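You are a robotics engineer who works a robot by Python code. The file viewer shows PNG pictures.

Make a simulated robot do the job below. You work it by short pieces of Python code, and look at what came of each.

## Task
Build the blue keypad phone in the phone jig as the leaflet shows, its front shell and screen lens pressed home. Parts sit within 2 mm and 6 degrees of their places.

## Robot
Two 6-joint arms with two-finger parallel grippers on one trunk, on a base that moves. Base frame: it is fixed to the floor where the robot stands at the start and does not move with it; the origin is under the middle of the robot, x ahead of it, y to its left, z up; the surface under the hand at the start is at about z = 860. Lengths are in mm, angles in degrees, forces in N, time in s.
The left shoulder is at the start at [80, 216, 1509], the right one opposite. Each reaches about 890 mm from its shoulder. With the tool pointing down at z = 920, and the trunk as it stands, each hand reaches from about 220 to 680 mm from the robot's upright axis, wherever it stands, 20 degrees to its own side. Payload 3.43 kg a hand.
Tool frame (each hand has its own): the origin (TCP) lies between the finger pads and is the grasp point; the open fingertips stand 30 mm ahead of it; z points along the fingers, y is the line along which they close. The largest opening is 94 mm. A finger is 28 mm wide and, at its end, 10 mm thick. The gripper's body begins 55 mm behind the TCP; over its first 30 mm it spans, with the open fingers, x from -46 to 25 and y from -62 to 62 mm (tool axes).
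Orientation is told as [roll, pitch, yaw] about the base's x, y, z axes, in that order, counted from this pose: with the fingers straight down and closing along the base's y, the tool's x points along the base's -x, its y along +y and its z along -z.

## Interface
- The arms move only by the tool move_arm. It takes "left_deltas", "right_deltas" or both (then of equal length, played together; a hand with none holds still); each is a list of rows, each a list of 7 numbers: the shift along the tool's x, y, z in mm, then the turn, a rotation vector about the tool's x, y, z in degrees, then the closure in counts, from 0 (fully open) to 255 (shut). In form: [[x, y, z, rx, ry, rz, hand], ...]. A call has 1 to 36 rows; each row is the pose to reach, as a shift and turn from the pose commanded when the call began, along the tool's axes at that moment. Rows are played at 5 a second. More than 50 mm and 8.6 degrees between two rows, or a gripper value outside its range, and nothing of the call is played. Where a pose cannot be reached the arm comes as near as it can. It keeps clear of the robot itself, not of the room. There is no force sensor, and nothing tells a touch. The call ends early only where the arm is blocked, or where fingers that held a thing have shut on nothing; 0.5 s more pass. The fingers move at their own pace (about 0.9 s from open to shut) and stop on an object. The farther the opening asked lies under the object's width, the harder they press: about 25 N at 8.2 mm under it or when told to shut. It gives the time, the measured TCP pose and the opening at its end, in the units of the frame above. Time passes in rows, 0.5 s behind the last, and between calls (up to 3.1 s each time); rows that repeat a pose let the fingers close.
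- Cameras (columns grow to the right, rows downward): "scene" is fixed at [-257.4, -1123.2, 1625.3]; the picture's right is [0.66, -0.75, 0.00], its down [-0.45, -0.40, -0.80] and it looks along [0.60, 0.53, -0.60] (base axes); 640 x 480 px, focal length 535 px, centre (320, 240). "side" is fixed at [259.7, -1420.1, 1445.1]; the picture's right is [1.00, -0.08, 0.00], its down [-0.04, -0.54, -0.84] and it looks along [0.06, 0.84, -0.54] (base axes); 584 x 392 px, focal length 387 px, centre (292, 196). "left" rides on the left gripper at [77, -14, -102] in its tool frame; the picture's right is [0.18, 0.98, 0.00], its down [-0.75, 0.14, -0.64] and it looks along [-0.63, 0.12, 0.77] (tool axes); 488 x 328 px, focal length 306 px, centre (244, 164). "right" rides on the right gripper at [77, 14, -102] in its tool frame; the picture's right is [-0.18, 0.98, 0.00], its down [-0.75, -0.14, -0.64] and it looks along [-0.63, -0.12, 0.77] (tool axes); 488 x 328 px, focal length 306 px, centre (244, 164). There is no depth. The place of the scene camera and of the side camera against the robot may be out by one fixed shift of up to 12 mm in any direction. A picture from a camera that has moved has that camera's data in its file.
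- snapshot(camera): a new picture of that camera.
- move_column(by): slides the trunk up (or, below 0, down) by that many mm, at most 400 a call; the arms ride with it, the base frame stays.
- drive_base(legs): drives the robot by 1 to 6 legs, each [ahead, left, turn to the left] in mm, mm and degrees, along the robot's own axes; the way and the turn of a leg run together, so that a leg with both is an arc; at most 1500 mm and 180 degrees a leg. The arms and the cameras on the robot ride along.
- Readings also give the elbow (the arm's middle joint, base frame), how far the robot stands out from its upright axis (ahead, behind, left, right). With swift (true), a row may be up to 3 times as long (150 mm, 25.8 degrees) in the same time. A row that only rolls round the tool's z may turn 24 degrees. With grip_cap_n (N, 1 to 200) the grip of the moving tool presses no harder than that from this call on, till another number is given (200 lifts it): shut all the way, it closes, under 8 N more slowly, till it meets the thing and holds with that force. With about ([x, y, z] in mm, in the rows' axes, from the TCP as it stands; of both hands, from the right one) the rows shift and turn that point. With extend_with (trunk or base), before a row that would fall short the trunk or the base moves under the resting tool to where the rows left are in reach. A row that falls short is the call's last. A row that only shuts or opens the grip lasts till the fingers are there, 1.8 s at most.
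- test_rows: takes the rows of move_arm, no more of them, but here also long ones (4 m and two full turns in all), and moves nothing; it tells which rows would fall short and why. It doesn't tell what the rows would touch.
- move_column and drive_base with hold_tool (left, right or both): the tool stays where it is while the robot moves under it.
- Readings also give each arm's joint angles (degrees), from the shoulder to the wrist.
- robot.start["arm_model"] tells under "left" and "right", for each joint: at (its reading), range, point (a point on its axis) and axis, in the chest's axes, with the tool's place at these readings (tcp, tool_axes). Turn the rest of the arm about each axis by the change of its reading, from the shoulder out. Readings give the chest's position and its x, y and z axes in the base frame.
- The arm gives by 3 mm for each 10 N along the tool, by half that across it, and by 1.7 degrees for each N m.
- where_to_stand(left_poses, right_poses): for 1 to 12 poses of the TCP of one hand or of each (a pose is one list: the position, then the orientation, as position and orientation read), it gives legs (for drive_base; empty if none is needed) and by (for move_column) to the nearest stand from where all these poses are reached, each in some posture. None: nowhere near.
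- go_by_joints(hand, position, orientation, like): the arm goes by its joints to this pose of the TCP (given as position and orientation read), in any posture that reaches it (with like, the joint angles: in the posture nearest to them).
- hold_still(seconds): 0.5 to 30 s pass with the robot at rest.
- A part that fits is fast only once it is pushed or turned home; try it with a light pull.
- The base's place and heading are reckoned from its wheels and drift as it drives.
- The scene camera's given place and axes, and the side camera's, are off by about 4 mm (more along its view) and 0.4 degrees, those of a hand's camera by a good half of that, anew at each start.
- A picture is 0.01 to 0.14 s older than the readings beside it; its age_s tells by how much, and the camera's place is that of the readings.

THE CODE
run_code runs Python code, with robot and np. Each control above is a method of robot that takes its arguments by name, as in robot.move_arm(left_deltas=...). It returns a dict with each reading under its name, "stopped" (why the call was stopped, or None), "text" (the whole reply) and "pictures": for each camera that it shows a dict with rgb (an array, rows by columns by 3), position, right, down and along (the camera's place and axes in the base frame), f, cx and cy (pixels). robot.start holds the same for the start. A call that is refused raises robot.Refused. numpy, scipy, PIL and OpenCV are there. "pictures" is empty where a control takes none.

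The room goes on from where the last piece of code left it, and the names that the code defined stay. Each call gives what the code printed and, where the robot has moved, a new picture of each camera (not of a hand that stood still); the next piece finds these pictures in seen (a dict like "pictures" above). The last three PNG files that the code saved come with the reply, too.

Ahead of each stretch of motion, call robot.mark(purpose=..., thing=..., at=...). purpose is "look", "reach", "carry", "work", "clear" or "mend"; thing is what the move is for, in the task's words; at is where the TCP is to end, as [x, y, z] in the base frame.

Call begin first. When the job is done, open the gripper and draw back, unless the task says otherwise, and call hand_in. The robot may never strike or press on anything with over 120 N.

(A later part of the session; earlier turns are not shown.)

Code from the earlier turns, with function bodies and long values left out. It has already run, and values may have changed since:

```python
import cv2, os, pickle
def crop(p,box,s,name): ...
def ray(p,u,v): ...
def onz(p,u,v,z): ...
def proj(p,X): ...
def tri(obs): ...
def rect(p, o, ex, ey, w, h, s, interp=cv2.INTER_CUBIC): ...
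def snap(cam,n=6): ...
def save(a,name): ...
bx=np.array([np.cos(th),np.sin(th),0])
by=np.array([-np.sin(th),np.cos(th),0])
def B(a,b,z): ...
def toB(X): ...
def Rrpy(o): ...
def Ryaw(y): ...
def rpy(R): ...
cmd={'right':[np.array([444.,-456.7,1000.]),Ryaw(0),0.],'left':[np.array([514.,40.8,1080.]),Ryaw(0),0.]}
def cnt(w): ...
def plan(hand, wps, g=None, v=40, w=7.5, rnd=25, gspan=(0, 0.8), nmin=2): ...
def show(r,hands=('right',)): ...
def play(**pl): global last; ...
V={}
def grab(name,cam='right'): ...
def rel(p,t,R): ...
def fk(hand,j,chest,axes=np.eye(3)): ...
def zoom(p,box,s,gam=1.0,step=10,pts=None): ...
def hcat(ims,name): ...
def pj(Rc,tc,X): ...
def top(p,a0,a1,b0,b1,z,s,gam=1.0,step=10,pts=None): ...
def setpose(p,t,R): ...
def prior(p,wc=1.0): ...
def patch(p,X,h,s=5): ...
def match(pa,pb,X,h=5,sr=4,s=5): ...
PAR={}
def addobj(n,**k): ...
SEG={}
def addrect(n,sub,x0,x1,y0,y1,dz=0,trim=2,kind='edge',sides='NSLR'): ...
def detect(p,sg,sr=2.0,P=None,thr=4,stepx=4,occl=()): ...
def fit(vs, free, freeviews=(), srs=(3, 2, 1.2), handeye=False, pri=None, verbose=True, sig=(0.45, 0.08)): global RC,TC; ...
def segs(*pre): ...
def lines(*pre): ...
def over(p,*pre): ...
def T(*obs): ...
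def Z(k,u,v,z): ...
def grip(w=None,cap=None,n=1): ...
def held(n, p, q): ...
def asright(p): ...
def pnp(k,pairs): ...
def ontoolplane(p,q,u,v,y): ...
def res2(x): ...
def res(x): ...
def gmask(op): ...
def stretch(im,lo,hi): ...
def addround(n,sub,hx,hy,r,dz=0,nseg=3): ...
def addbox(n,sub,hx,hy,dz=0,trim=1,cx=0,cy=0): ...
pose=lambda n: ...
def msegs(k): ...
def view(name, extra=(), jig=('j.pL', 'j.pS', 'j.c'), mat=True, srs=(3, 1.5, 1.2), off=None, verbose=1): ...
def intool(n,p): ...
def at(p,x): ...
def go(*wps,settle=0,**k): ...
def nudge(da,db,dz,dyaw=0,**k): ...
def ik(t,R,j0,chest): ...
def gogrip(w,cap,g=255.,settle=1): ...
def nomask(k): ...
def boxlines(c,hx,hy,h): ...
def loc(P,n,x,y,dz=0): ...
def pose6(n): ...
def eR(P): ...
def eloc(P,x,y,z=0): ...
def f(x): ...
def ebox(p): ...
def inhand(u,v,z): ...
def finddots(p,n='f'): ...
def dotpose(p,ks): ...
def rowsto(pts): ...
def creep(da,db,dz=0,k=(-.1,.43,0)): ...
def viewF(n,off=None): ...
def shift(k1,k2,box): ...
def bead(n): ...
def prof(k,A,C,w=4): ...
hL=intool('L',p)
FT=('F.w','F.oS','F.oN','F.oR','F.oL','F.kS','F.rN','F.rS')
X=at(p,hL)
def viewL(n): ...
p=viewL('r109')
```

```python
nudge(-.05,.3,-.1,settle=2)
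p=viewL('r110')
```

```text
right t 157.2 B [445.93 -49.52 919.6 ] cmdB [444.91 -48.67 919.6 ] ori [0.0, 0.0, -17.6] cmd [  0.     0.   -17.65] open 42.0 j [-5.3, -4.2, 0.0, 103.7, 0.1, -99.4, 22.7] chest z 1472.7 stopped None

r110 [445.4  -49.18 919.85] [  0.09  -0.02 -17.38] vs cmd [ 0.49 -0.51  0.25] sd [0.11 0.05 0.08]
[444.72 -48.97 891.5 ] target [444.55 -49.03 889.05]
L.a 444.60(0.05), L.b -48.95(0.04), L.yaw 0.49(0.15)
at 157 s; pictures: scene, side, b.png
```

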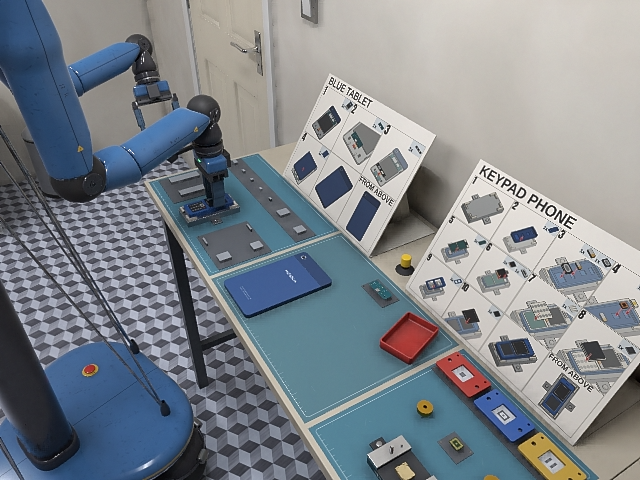

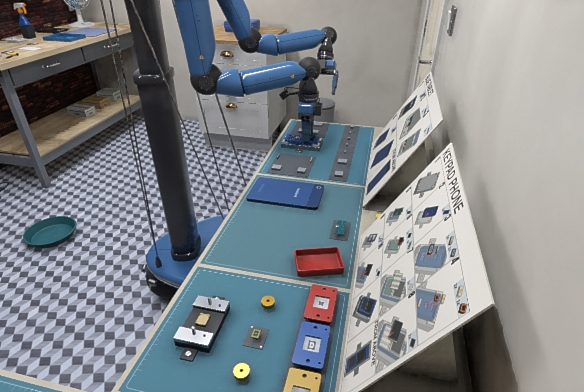

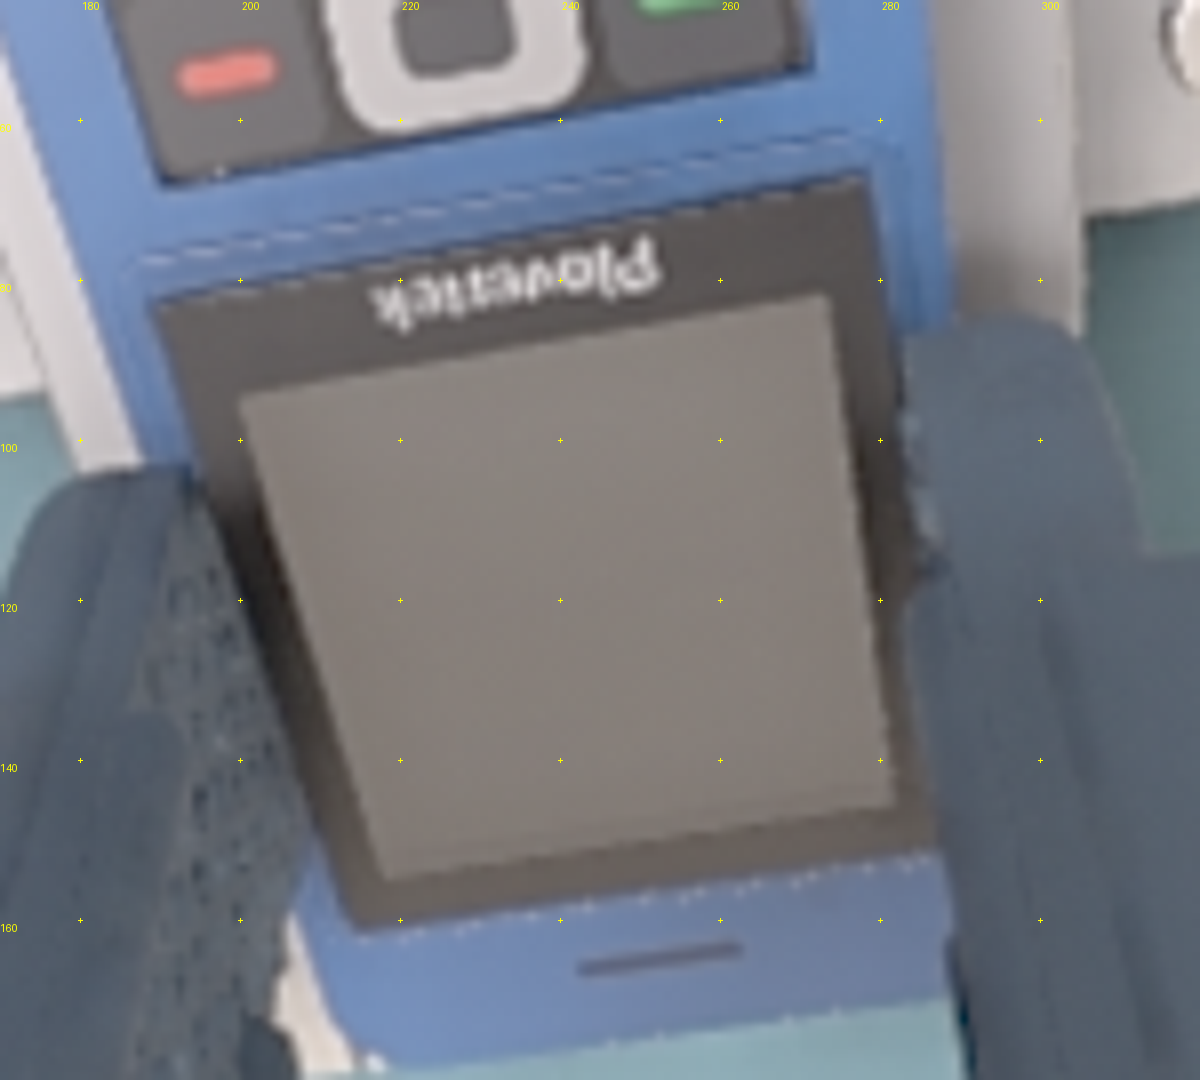

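```python
grip(47)
p=view('r111',('F.oN','F.sL','F.sR'),jig=('j.pL',))
addobj('L',a=444.6,b=-49,z=890.1,yaw=.45)
fit({'r111':['L.oN','L.oS','L.oR','L.oL']+segs('L.i')},['L.a','L.b','L.yaw'],srs=(2,1.2),verbose=2)
zoom(p,(170,45,320,180),8,.55,20).save('b.png')
zoom(grab('l111','left'),(170,160,290,215),12,0.7,20).save('c.png')
```

```text
right t 158.1 B [446.12 -49.46 919.2 ] cmdB [444.91 -48.67 919.6 ] ori [0.1, 0.0, -17.8] cmd [  0.     0.   -17.65] open 46.6 j [-5.3, -4.2, 0.0, 103.6, 0.1, -99.4, 23.2] chest z 1472.7 stopped None

r111 [445.51 -49.14 919.52] [  0.08  -0.01 -17.85] vs cmd [ 0.6  -0.47 -0.08] sd [0.13 0.05 0.09]
L.a 445.25(0.07), L.b -49.05(0.06), L.yaw -0.36(0.22)
r111 L.oN n18 1.05~0.13; r111 L.oS n17 -0.57~0.22; r111 L.oR n16 0.57~0.23; r111 L.oL n21 -0.43~0.30; r111 L.iS n16 0.15~0.13; r111 L.iL n16 -0.34~0.13; r111 L.iR n16 0.64~0.19
at 158 s; pictures: scene, right, side, b.png, c.png
```

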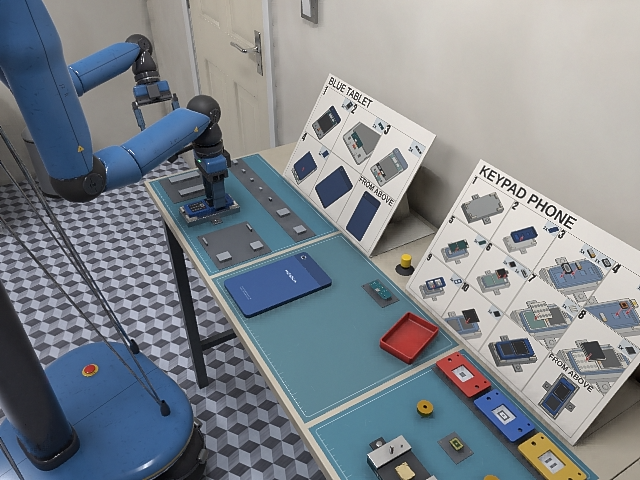

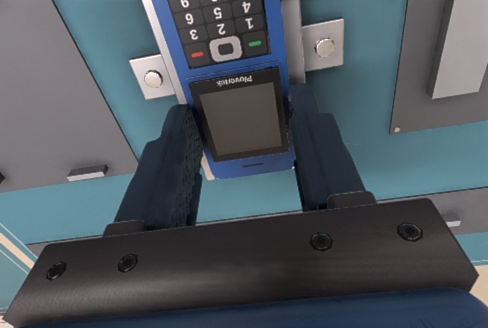

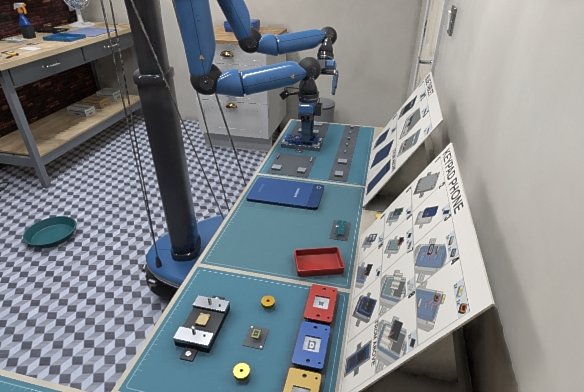

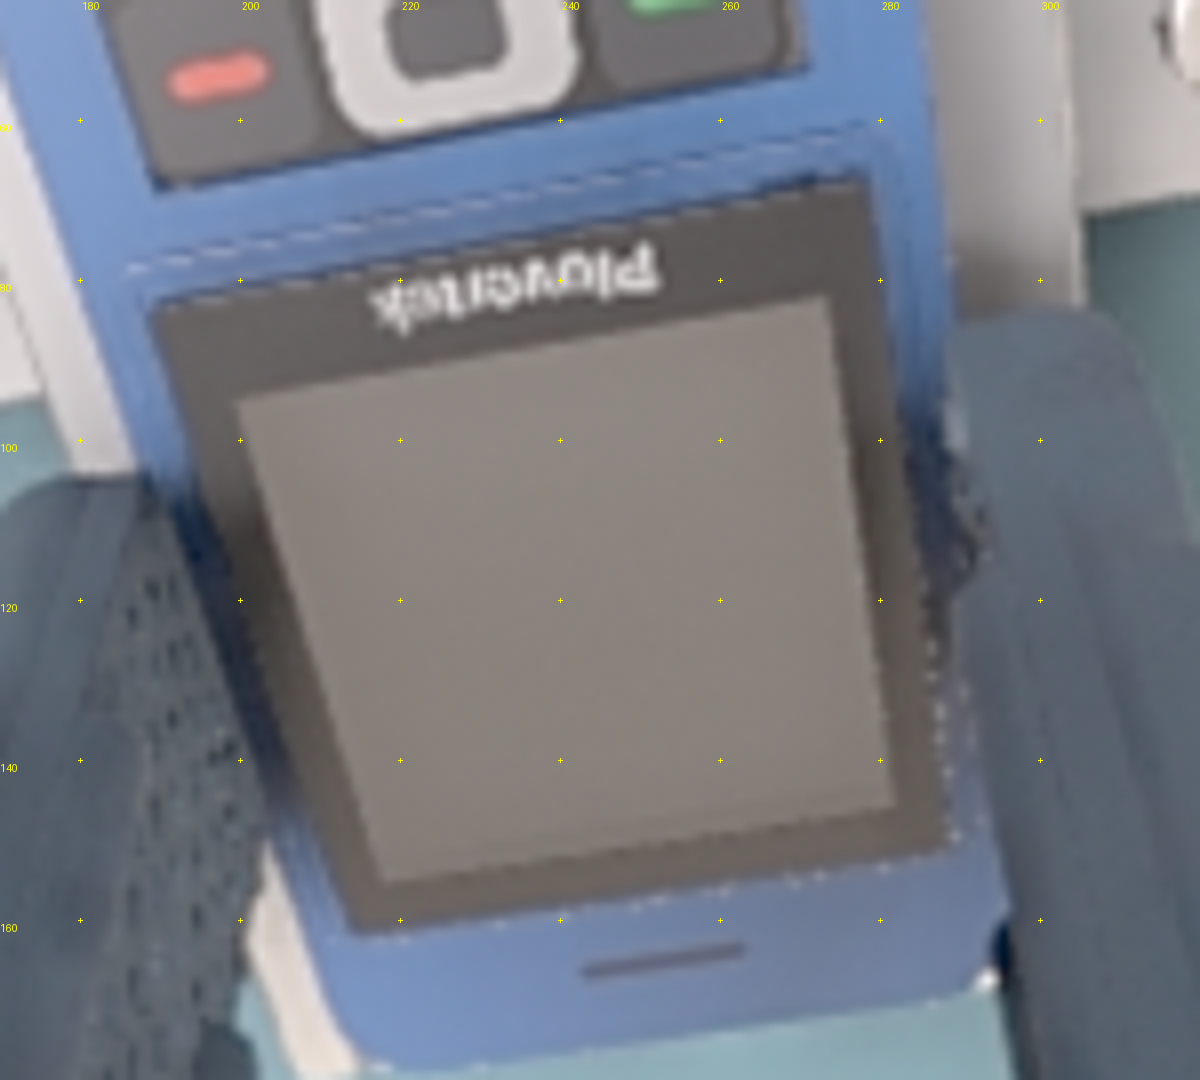

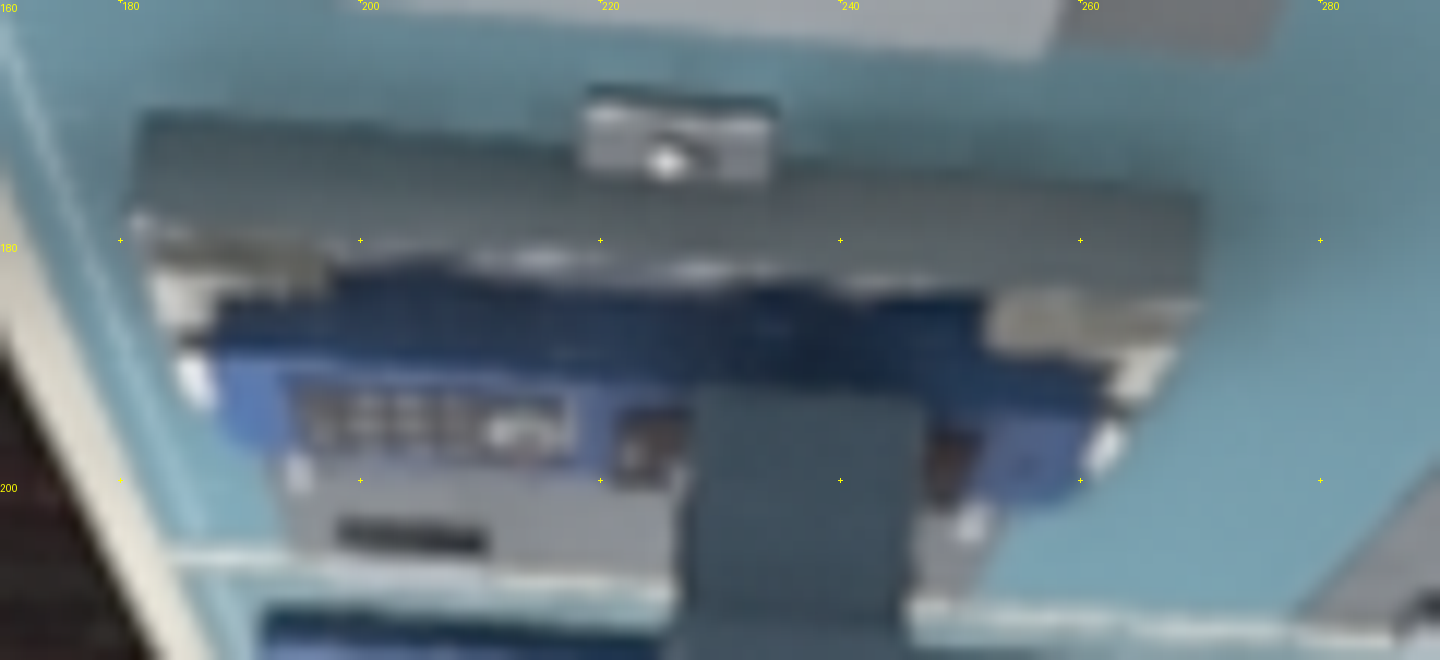

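```python
LS=['L.oN','L.oS','L.oR','L.oL']+segs('L.i')
for k in ('r106','r110','r111'):
    X=at(V[k],hL);addobj('L',a=X[0],b=X[1],z=X[2],yaw=rpy(V[k]['Rt'])[2]+17.9,ta=0,tb=0)
    fit({k:LS},pose('L'),srs=(2,1.2),verbose=2);print(intool('L',V[k]).round(2))
print(shift('r110','r111',(212,72,258,90)),shift('r110','r111',(212,145,232,158)),shift('r106','r110',(212,72,258,90)),shift('r105','r106',(212,72,258,88)))
p=V['r111'];top(p,412,478,-80,-18,PAR['F.z']+.6,16,.55,10,[np.array([loc(PAR,'F',x,y,.6) for x,y in ((43.06,21.4),(43.06,-21.4),(-6,-21.4),(-6,21.4),(43.06,21.4))])]).save('a.png')
```

```text
L.a 444.16(0.13), L.b -49.09(0.05), L.z 892.84(0.20), L.yaw 0.55(0.15)
r106 L.oN n18 -0.03~0.02; r106 L.oS n18 -0.43~0.06; r106 L.oR n3 -0.30~0.00; r106 L.oL n3 0.13~0.11; r106 L.iN n16 0.27~0.07; r106 L.iS n16 0.13~0.04; r106 L.iL n16 0.01~0.07; r106 L.iR n16 -0.01~0.06
[ 1.17  0.23 27.86]
L.a 444.21(0.13), L.b -48.89(0.05), L.z 892.16(0.20), L.yaw 0.53(0.15)
r110 L.oN n18 0.01~0.07; r110 L.oS n18 -0.44~0.08; r110 L.oR n3 -0.27~0.05; r110 L.oL n3 0.14~0.03; r110 L.iN n16 0.20~0.06; r110 L.iS n16 0.08~0.06; r110 L.iL n16 0.07~0.05; r110 L.iR n16 -0.06~0.06
[ 1.2   0.26 27.69]
L.a 444.23(0.12), L.b -48.88(0.04), L.z 892.32(0.19), L.yaw 0.23(0.14)
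r111 L.oN n18 -0.01~0.03; r111 L.oS n18 -0.42~0.02; r111 L.oR n7 -0.08~0.02; r111 L.oL n22 0.09~0.15; r111 L.iN n16 0.24~0.05; r111 L.iS n16 0.09~0.03; r111 L.iL n16 0.12~0.04; r111 L.iR n16 -0.11~0.05
[ 1.29  0.22 27.2 ]
(array([-0.13,  0.27], dtype=float32), 0.94) (array([-0.51,  0.57], dtype=float32), 0.904) (array([0.04, 0.12], dtype=float32), 0.986) (array([-0.  ,  0.07], dtype=float32), 0.97)
at 158 s; pictures: a.png
```

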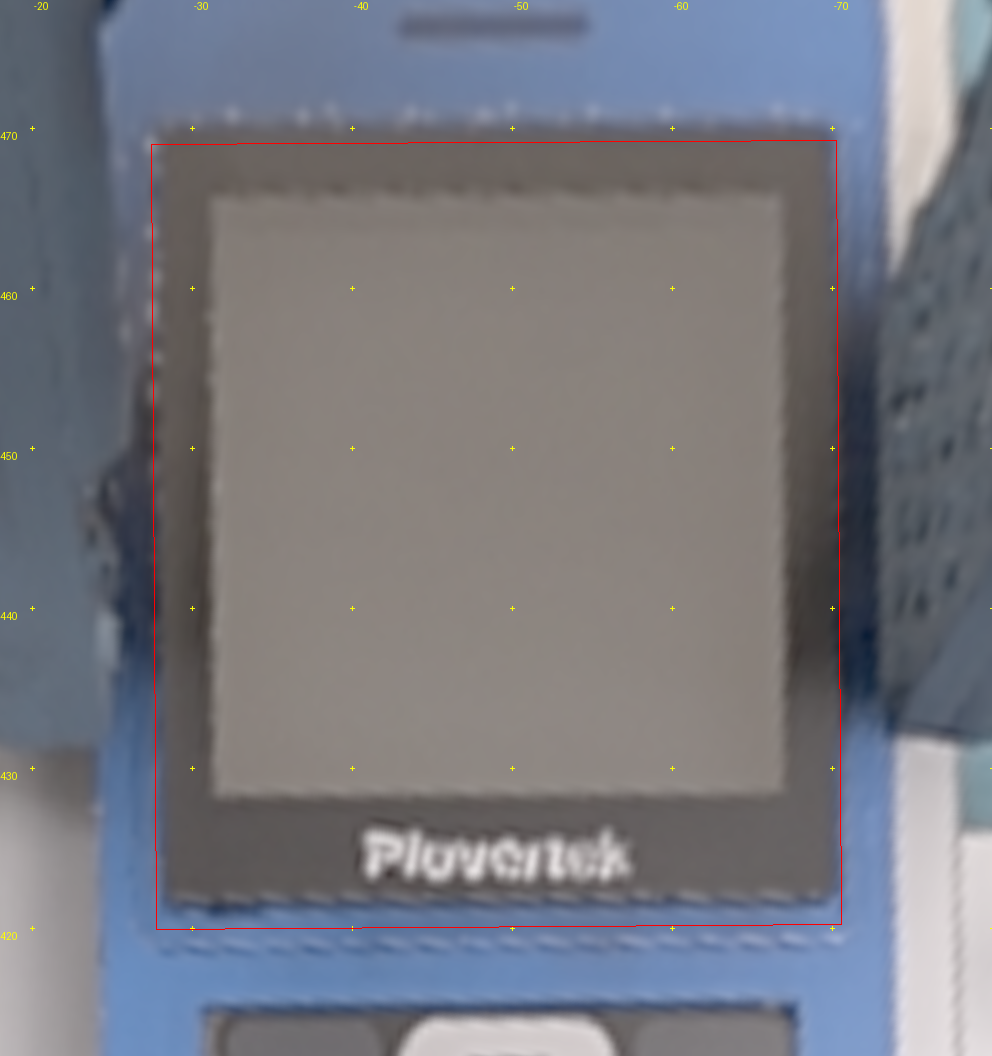

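```python
robot.mark(purpose='work',thing='screen lens',at=B(444.6,-49,920).round().tolist())
c0=cmd['right'][0].copy();R0=cmd['right'][1]
def row(a,b,z,g): return (R0.T@(B(a,b,z)-c0)).tolist()+[0,0,0,g]
g0=cmd['right'][2];g1=cnt(16)
a_,b_=444.4,-48.67
rows=[row(444.8,b_,922,g0),row(a_,b_,925,g0),row(a_,b_,925.3,g0),row(a_,b_,925.3,g1)]+[row(a_,b_,z,g1) for z in (924,922.3,920.3,918,915.5,913,911.3,911.3)]
play(right=(rows,[B(a_,b_,911.3),R0,g1]))
p=view('r112',('F.sL','F.sR'),jig=('j.pL',),off=(.8,-.4,8.8))
zoom(p,(170,30,320,180),7,.55,20).save('b.png')
zoom(grab('l112','left'),(170,160,290,215),12,0.7,20).save('c.png')
```

```text
right t 162.6 B [445.87 -49.33 919.7 ] cmdB [444.4  -48.67 911.3 ] ori [0.1, -0.2, -18.0] cmd [  0.     0.   -17.65] open 16.8 j [-5.3, -3.9, 0.0, 103.2, 0.0, -99.2, 23.2] chest z 1473.9 stopped None

r112 [445.34 -49.03 919.97] [  0.04  -0.13 -17.86] vs cmd [ 0.94 -0.36  8.67] sd [0.12 0.05 0.09]
at 163 s; pictures: scene, right, side, b.png, c.png
```

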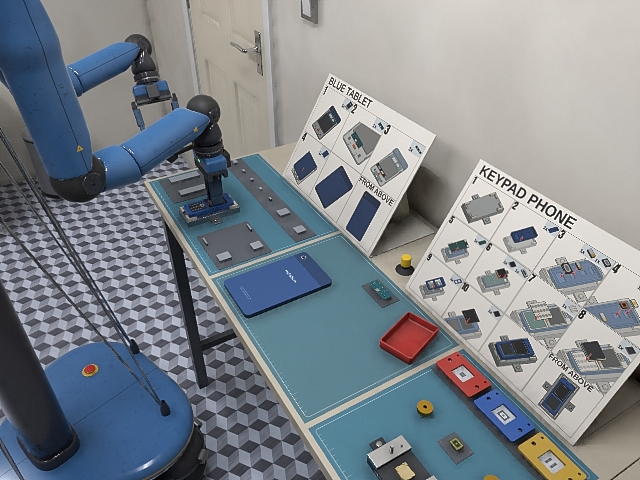

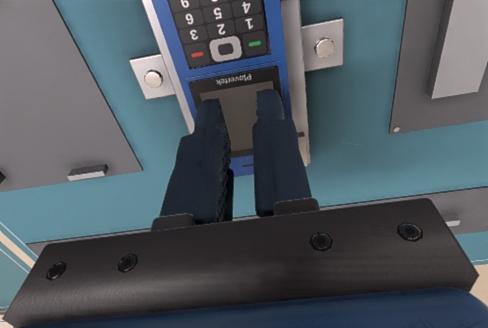

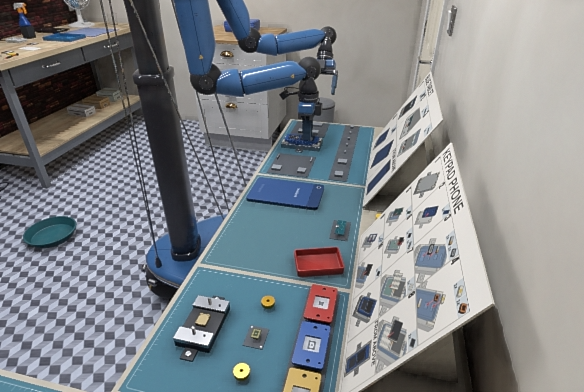

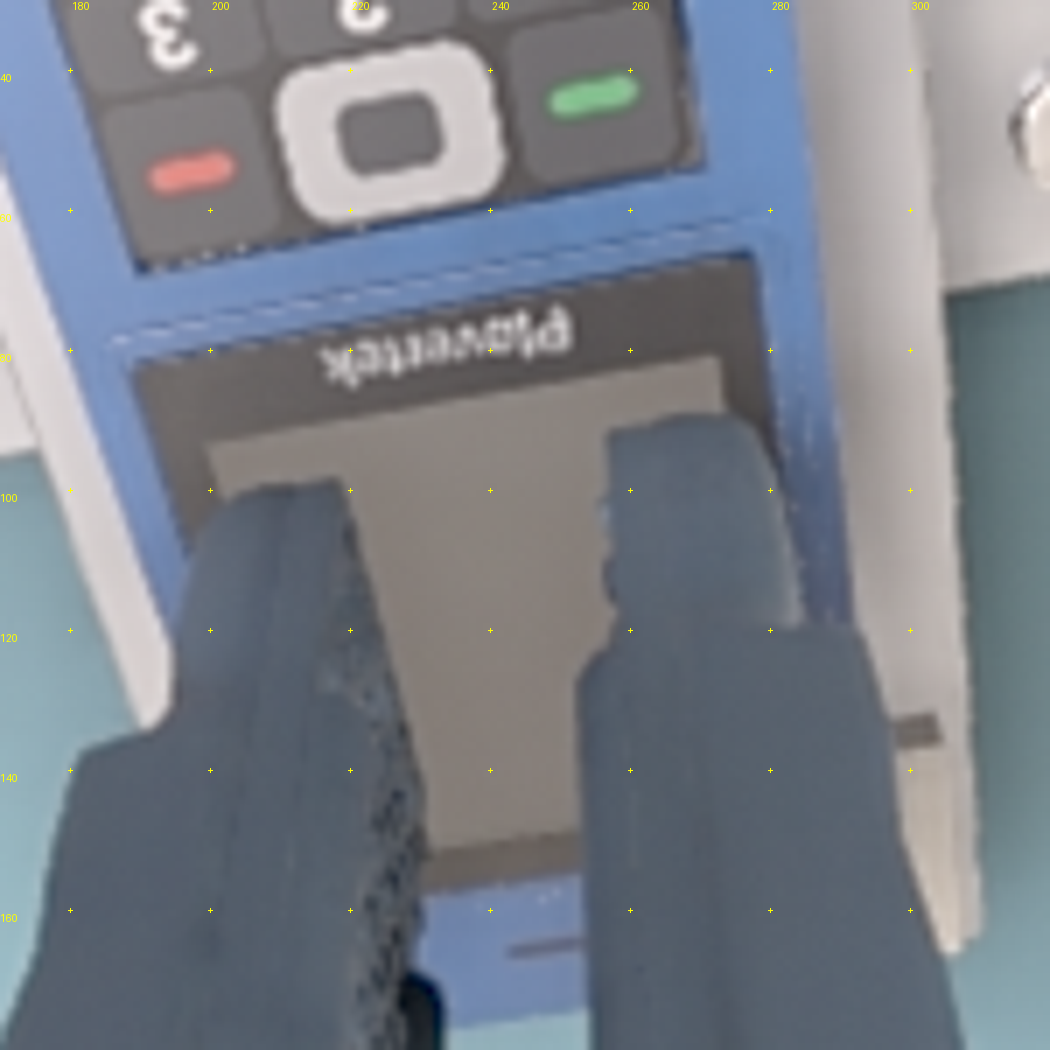

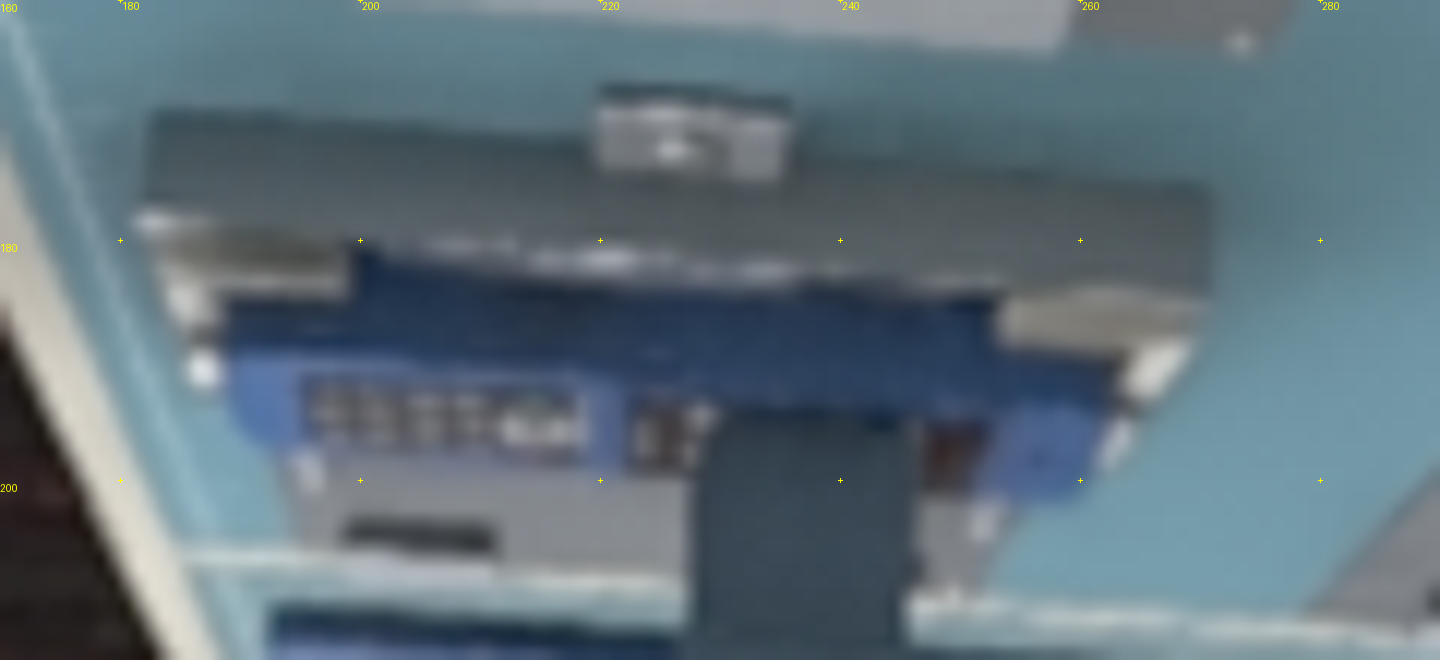

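```python
c0=cmd['right'][0].copy();R0=cmd['right'][1]
g0=cmd['right'][2];g1=cnt(47)
rows=[row(444.4,-48.7,z,g0) for z in (915,920,923.5)]+[row(444.4,-48.7,924,g0),row(444.4,-48.7,924,g1)]
play(right=(rows,[B(444.4,-48.7,924),R0,g1]))
p=view('r113',('F.sL','F.sR','F.oN'),jig=('j.pL',),off=(.5,-.4,-1))
addobj('L',a=444.5,b=-49,z=890.5,yaw=.4)
fit({'r113':LS},pose('L'),srs=(2,1.2),verbose=2)
PAR['L.z']=890.0;fit({'r113':LS},['L.a','L.b','L.yaw'],srs=(2,1.2),verbose=1)
hcat([top(V[k],412,478,-80,-18,889.65,11,.55,10,[np.array([loc(PAR,'F',x,y,.6) for x,y in ((43.06,21.4),(43.06,-21.4),(-6,-21.4),(-6,21.4),(43.06,21.4))])]) for k in ('r111','r113')],'a.png')
def rel(k):
    # logo and shell features rectified on one plane
    return np.ascontiguousarray(rect(V[k],B(480,-18,889.65),-by,-bx,62,76,8).mean(2),np.float32)
def ecc(A,C,a0,a1,b0,b1):
    sl=np.s_[int((480-a1)*8):int((480-a0)*8),int((-18-b1)*8):int((-18-b0)*8)]
    W=np.eye(2,3,dtype=np.float32);cc,W=cv2.findTransformECC(A[sl].copy(),C[sl].copy(),W,cv2.MOTION_TRANSLATION,(3,200,1e-6),None,9);return (-W[::-1,2]/8).round(2)
for k in ('r111','r113'): print(k,'vs r112 logo',ecc(rel('r112'),rel(k),420,428,-59,-39),'keys',ecc(rel('r112'),rel(k),405,417,-70,-28))
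```

```text
right t 164.1 B [446.05 -50.85 924.4 ] cmdB [444.4 -48.7 924. ] ori [0.0, 0.1, -17.8] cmd [  0.     0.   -17.65] open 46.5 j [-5.2, -4.1, 0.0, 104.3, 0.1, -100.4, 23.0] chest z 1473.4 stopped None

r113 [445.72 -49.78 924.08] [  0.03   0.09 -17.83] vs cmd [ 1.32 -1.08  0.08] sd [0.12 0.06 0.09]
L.a 444.09(0.11), L.b -48.94(0.04), L.z 891.44(0.20), L.yaw 0.40(0.15)
r113 L.oN n18 -0.01~0.09; r113 L.oS n18 -0.17~0.04; r113 L.oR n22 0.09~0.14; r113 L.oL n16 0.00~0.09; r113 L.iN n16 0.13~0.05; r113 L.iS n16 0.10~0.04; r113 L.iL n16 0.15~0.07; r113 L.iR n16 -0.21~0.06
L.a 444.81(0.06), L.b -49.06(0.04), L.yaw 0.21(0.18)
r111 vs r112 logo [0.54 0.  ] keys [-0.04 -0.03]
r113 vs r112 logo [0.01 0.08] keys [0.04 0.03]
at 164 s; pictures: scene, right, side, a.png
```

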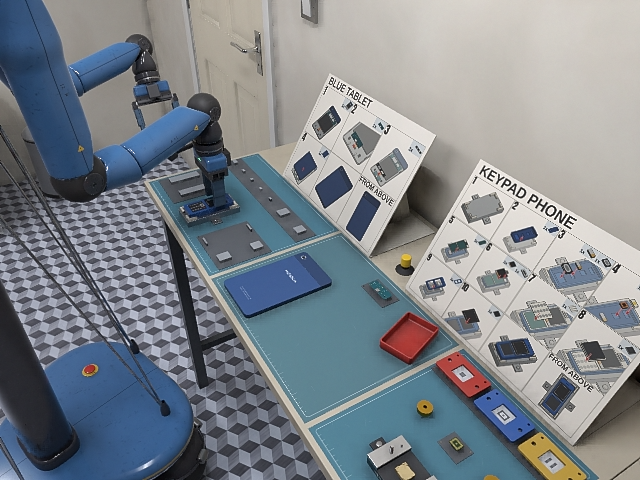

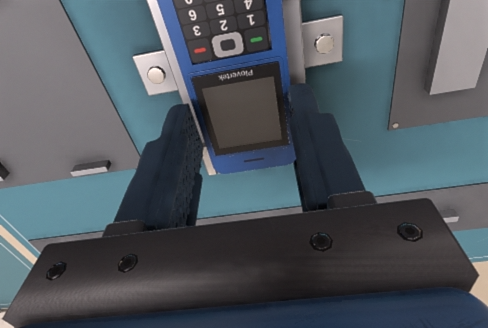

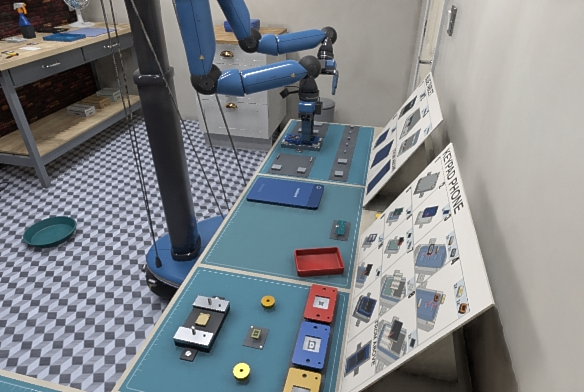

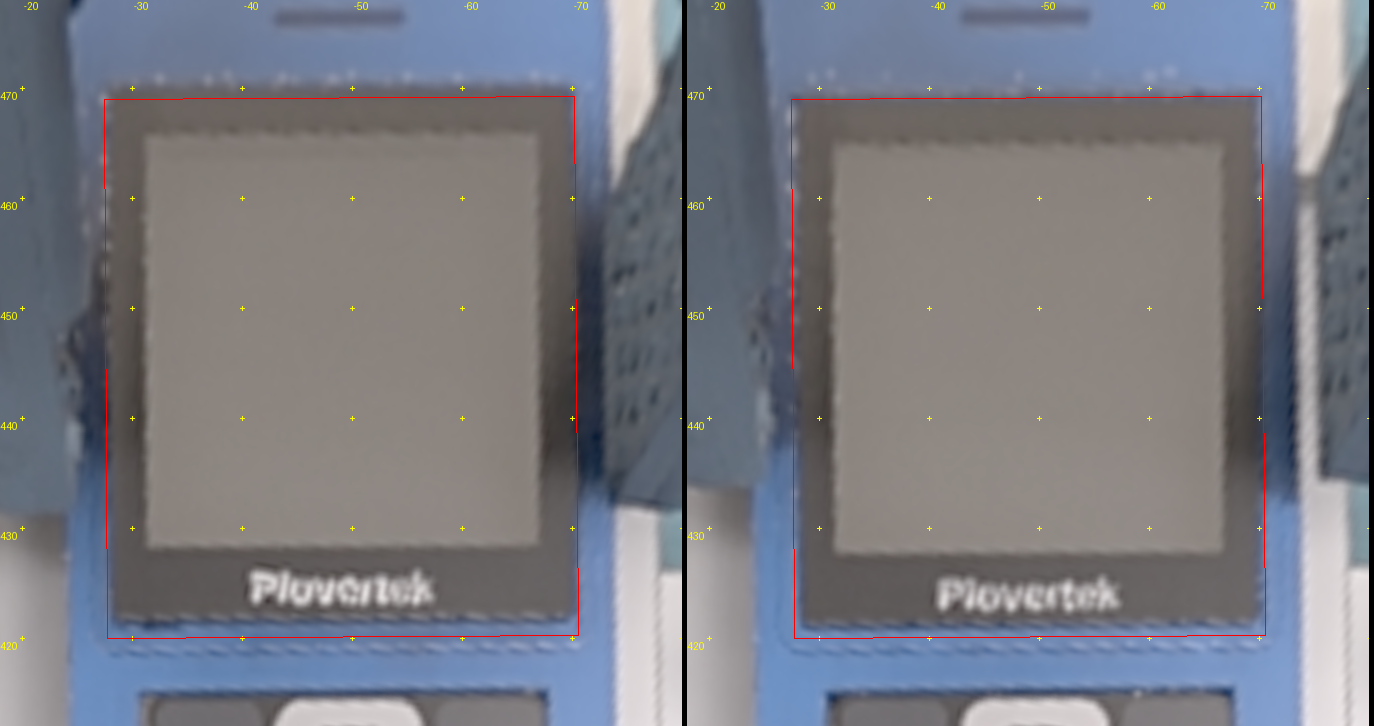

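```python
robot.mark(purpose='work',thing='screen lens',at=B(444.6,-49.1,919.6).round().tolist())
go((444.0,-48.5,919.7),g=cnt(43.4),gspan=(0,1),v=2.2,settle=2)
p=view('r114',('F.sL','F.sR','F.oN'),jig=('j.pL',),off=(.6,-.5,-.2))
zoom(p,(170,45,320,180),7,.55,20).save('b.png')
```

```text
right t 165.9 B [444.96 -48.47 919.8 ] cmdB [444.  -48.5 919.7] ori [0.0, 0.0, -17.9] cmd [  0.     0.   -17.65] open 43.3 j [-5.6, -4.2, 0.0, 103.7, 0.0, -99.5, 23.4] chest z 1473.5 stopped None

r114 [444.34 -48.63 919.75] [  0.02   0.04 -17.85] vs cmd [ 0.34 -0.13  0.05] sd [0.12 0.05 0.09]
at 166 s; pictures: scene, right, side, b.png
```

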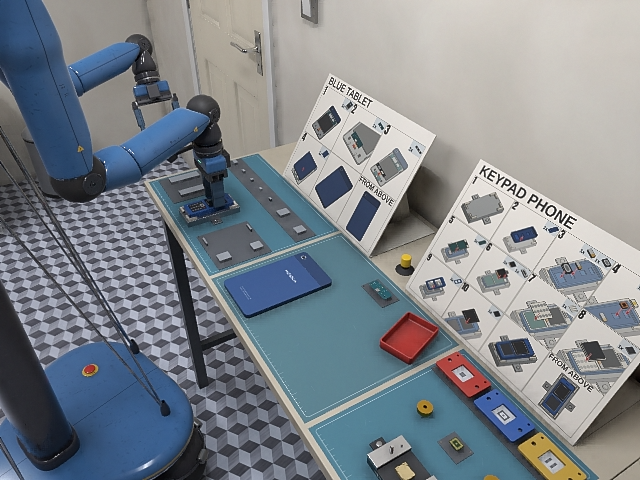

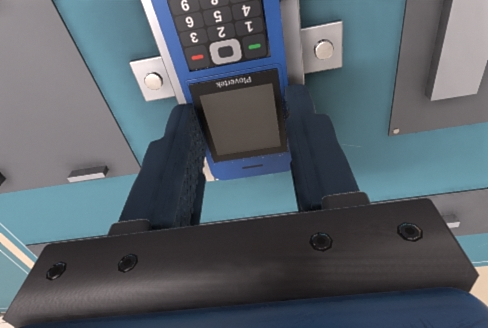

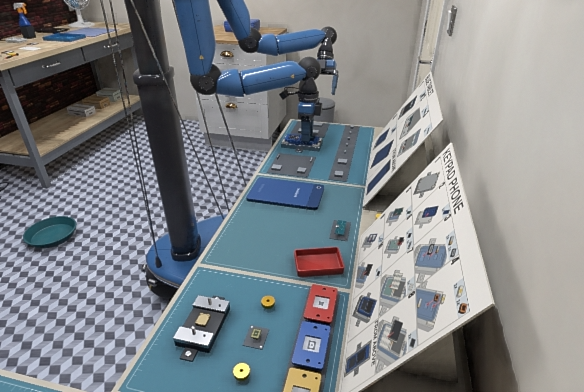

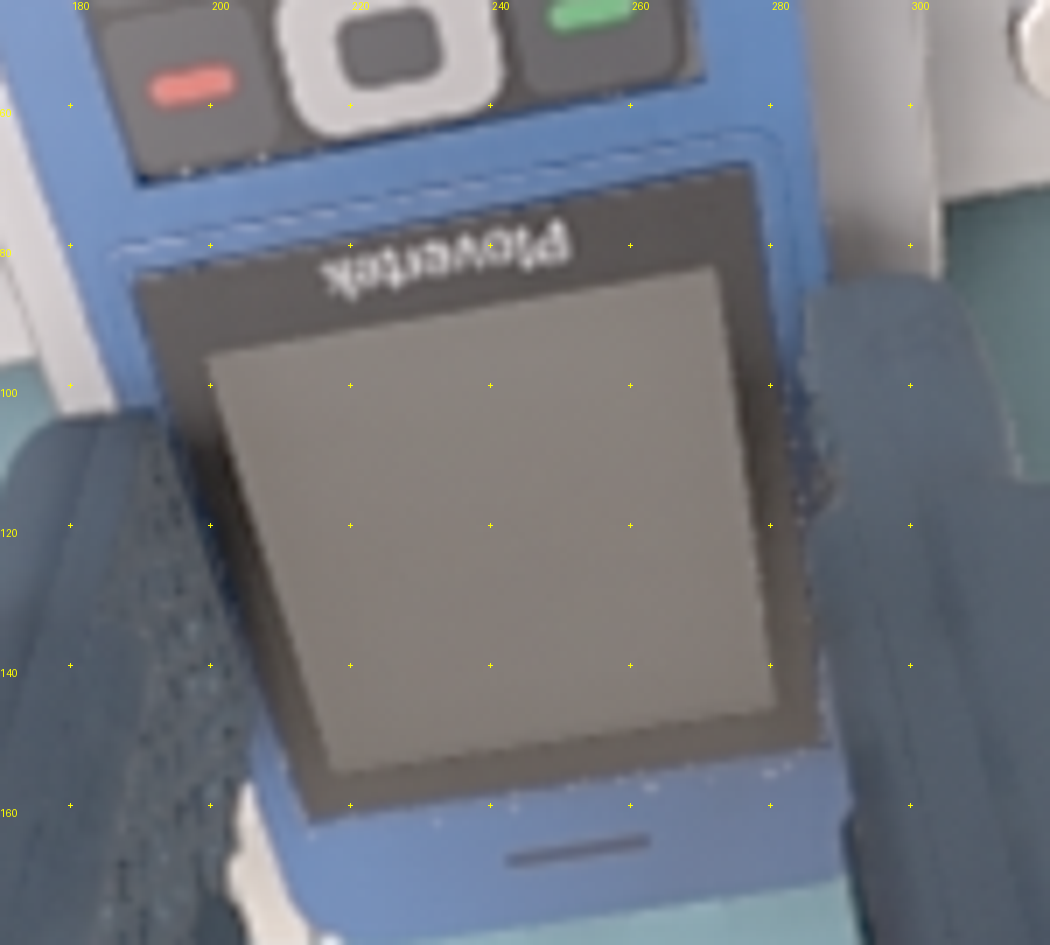

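```python
gogrip((444.0,-48.8,919.3),5,g=cnt(36),settle=0)
p=view('r115',(),jig=('j.pL',))
zoom(p,(170,45,320,180),7,.55,20).save('b.png')
```

```text
right t 166.5 B [444.93 -48.38 919.8 ] cmdB [444.  -48.8 919.3] ori [0.0, 0.0, -17.9] cmd [  0.     0.   -17.65] open 41.8 j [-5.6, -4.2, 0.0, 103.7, 0.0, -99.5, 23.4] chest z 1474.9 stopped None

r115 [444.16 -48.33 919.67] [  0.01  -0.01 -17.87] vs cmd [0.16 0.47 0.37] sd [0.13 0.06 0.1 ]
at 167 s; pictures: scene, side, b.png
```

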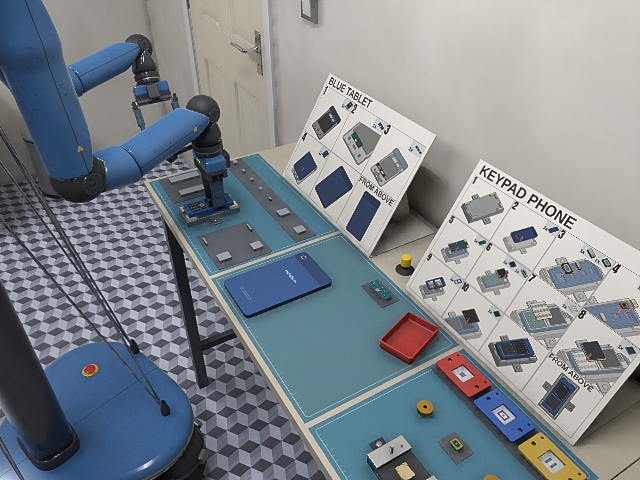

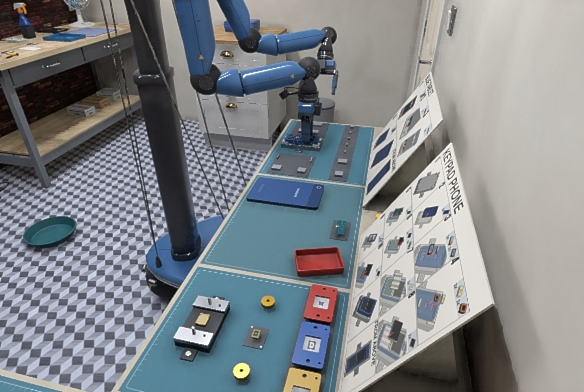

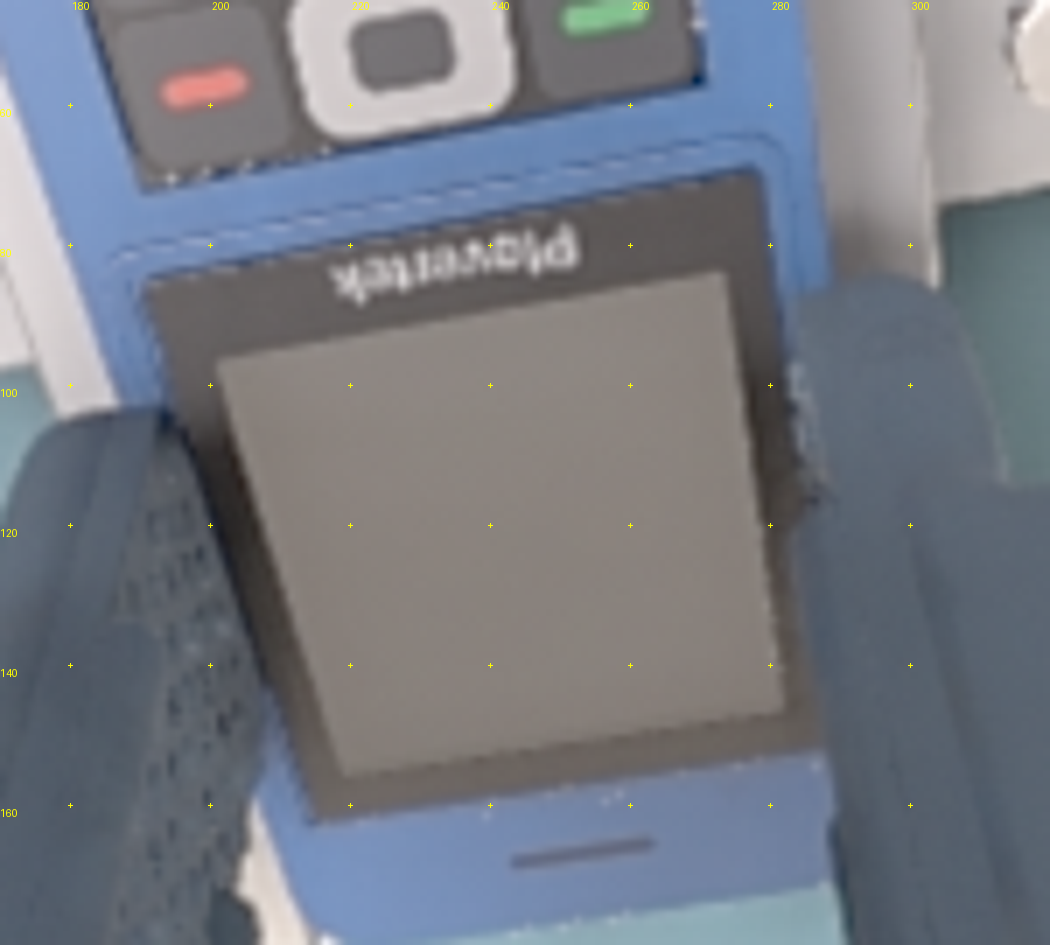

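```python
nudge(0,-.3,2.8,v=2,settle=1)
p=view('r116',(),jig=('j.pL',),off=(.3,0,-.6))
for nm,bx_ in dict(keys=(190,10,262,56),logo=(212,72,258,90),slot=(236,160,270,173),ear=(306,20,345,68),bar=(250,52,284,70)).items(): print(nm,shift('r115','r116',bx_))
hcat([zoom(V[k],(170,30,320,185),5,.55,20) for k in ('r115','r116')],'b.png')
zoom(grab('l116','left'),(170,160,290,215),12,0.7,20).save('c.png')
```

```text
right t 167.6 B [445.39 -50.12 922.  ] cmdB [444.  -49.1 922.1] ori [0.0, 0.0, -17.9] cmd [  0.     0.   -17.65] open 41.8 j [-5.3, -4.3, 0.0, 104.1, 0.0, -99.8, 23.1] chest z 1474.8 stopped None

r116 [444.36 -49.86 921.39] [  0.02  -0.01 -17.86] vs cmd [ 0.36 -0.76 -0.71] sd [0.13 0.07 0.12]
keys (array([ 2.76, -2.31], dtype=float32), 0.983)
logo (array([-0.14, -0.26], dtype=float32), 0.888)
slot (array([ 1.63, -2.3 ], dtype=float32), 0.944)
ear (array([ 2.34, -2.12], dtype=float32), 0.964)
bar (array([ 1.86, -2.34], dtype=float32), 0.874)
at 168 s; pictures: scene, side, b.png, c.png
```

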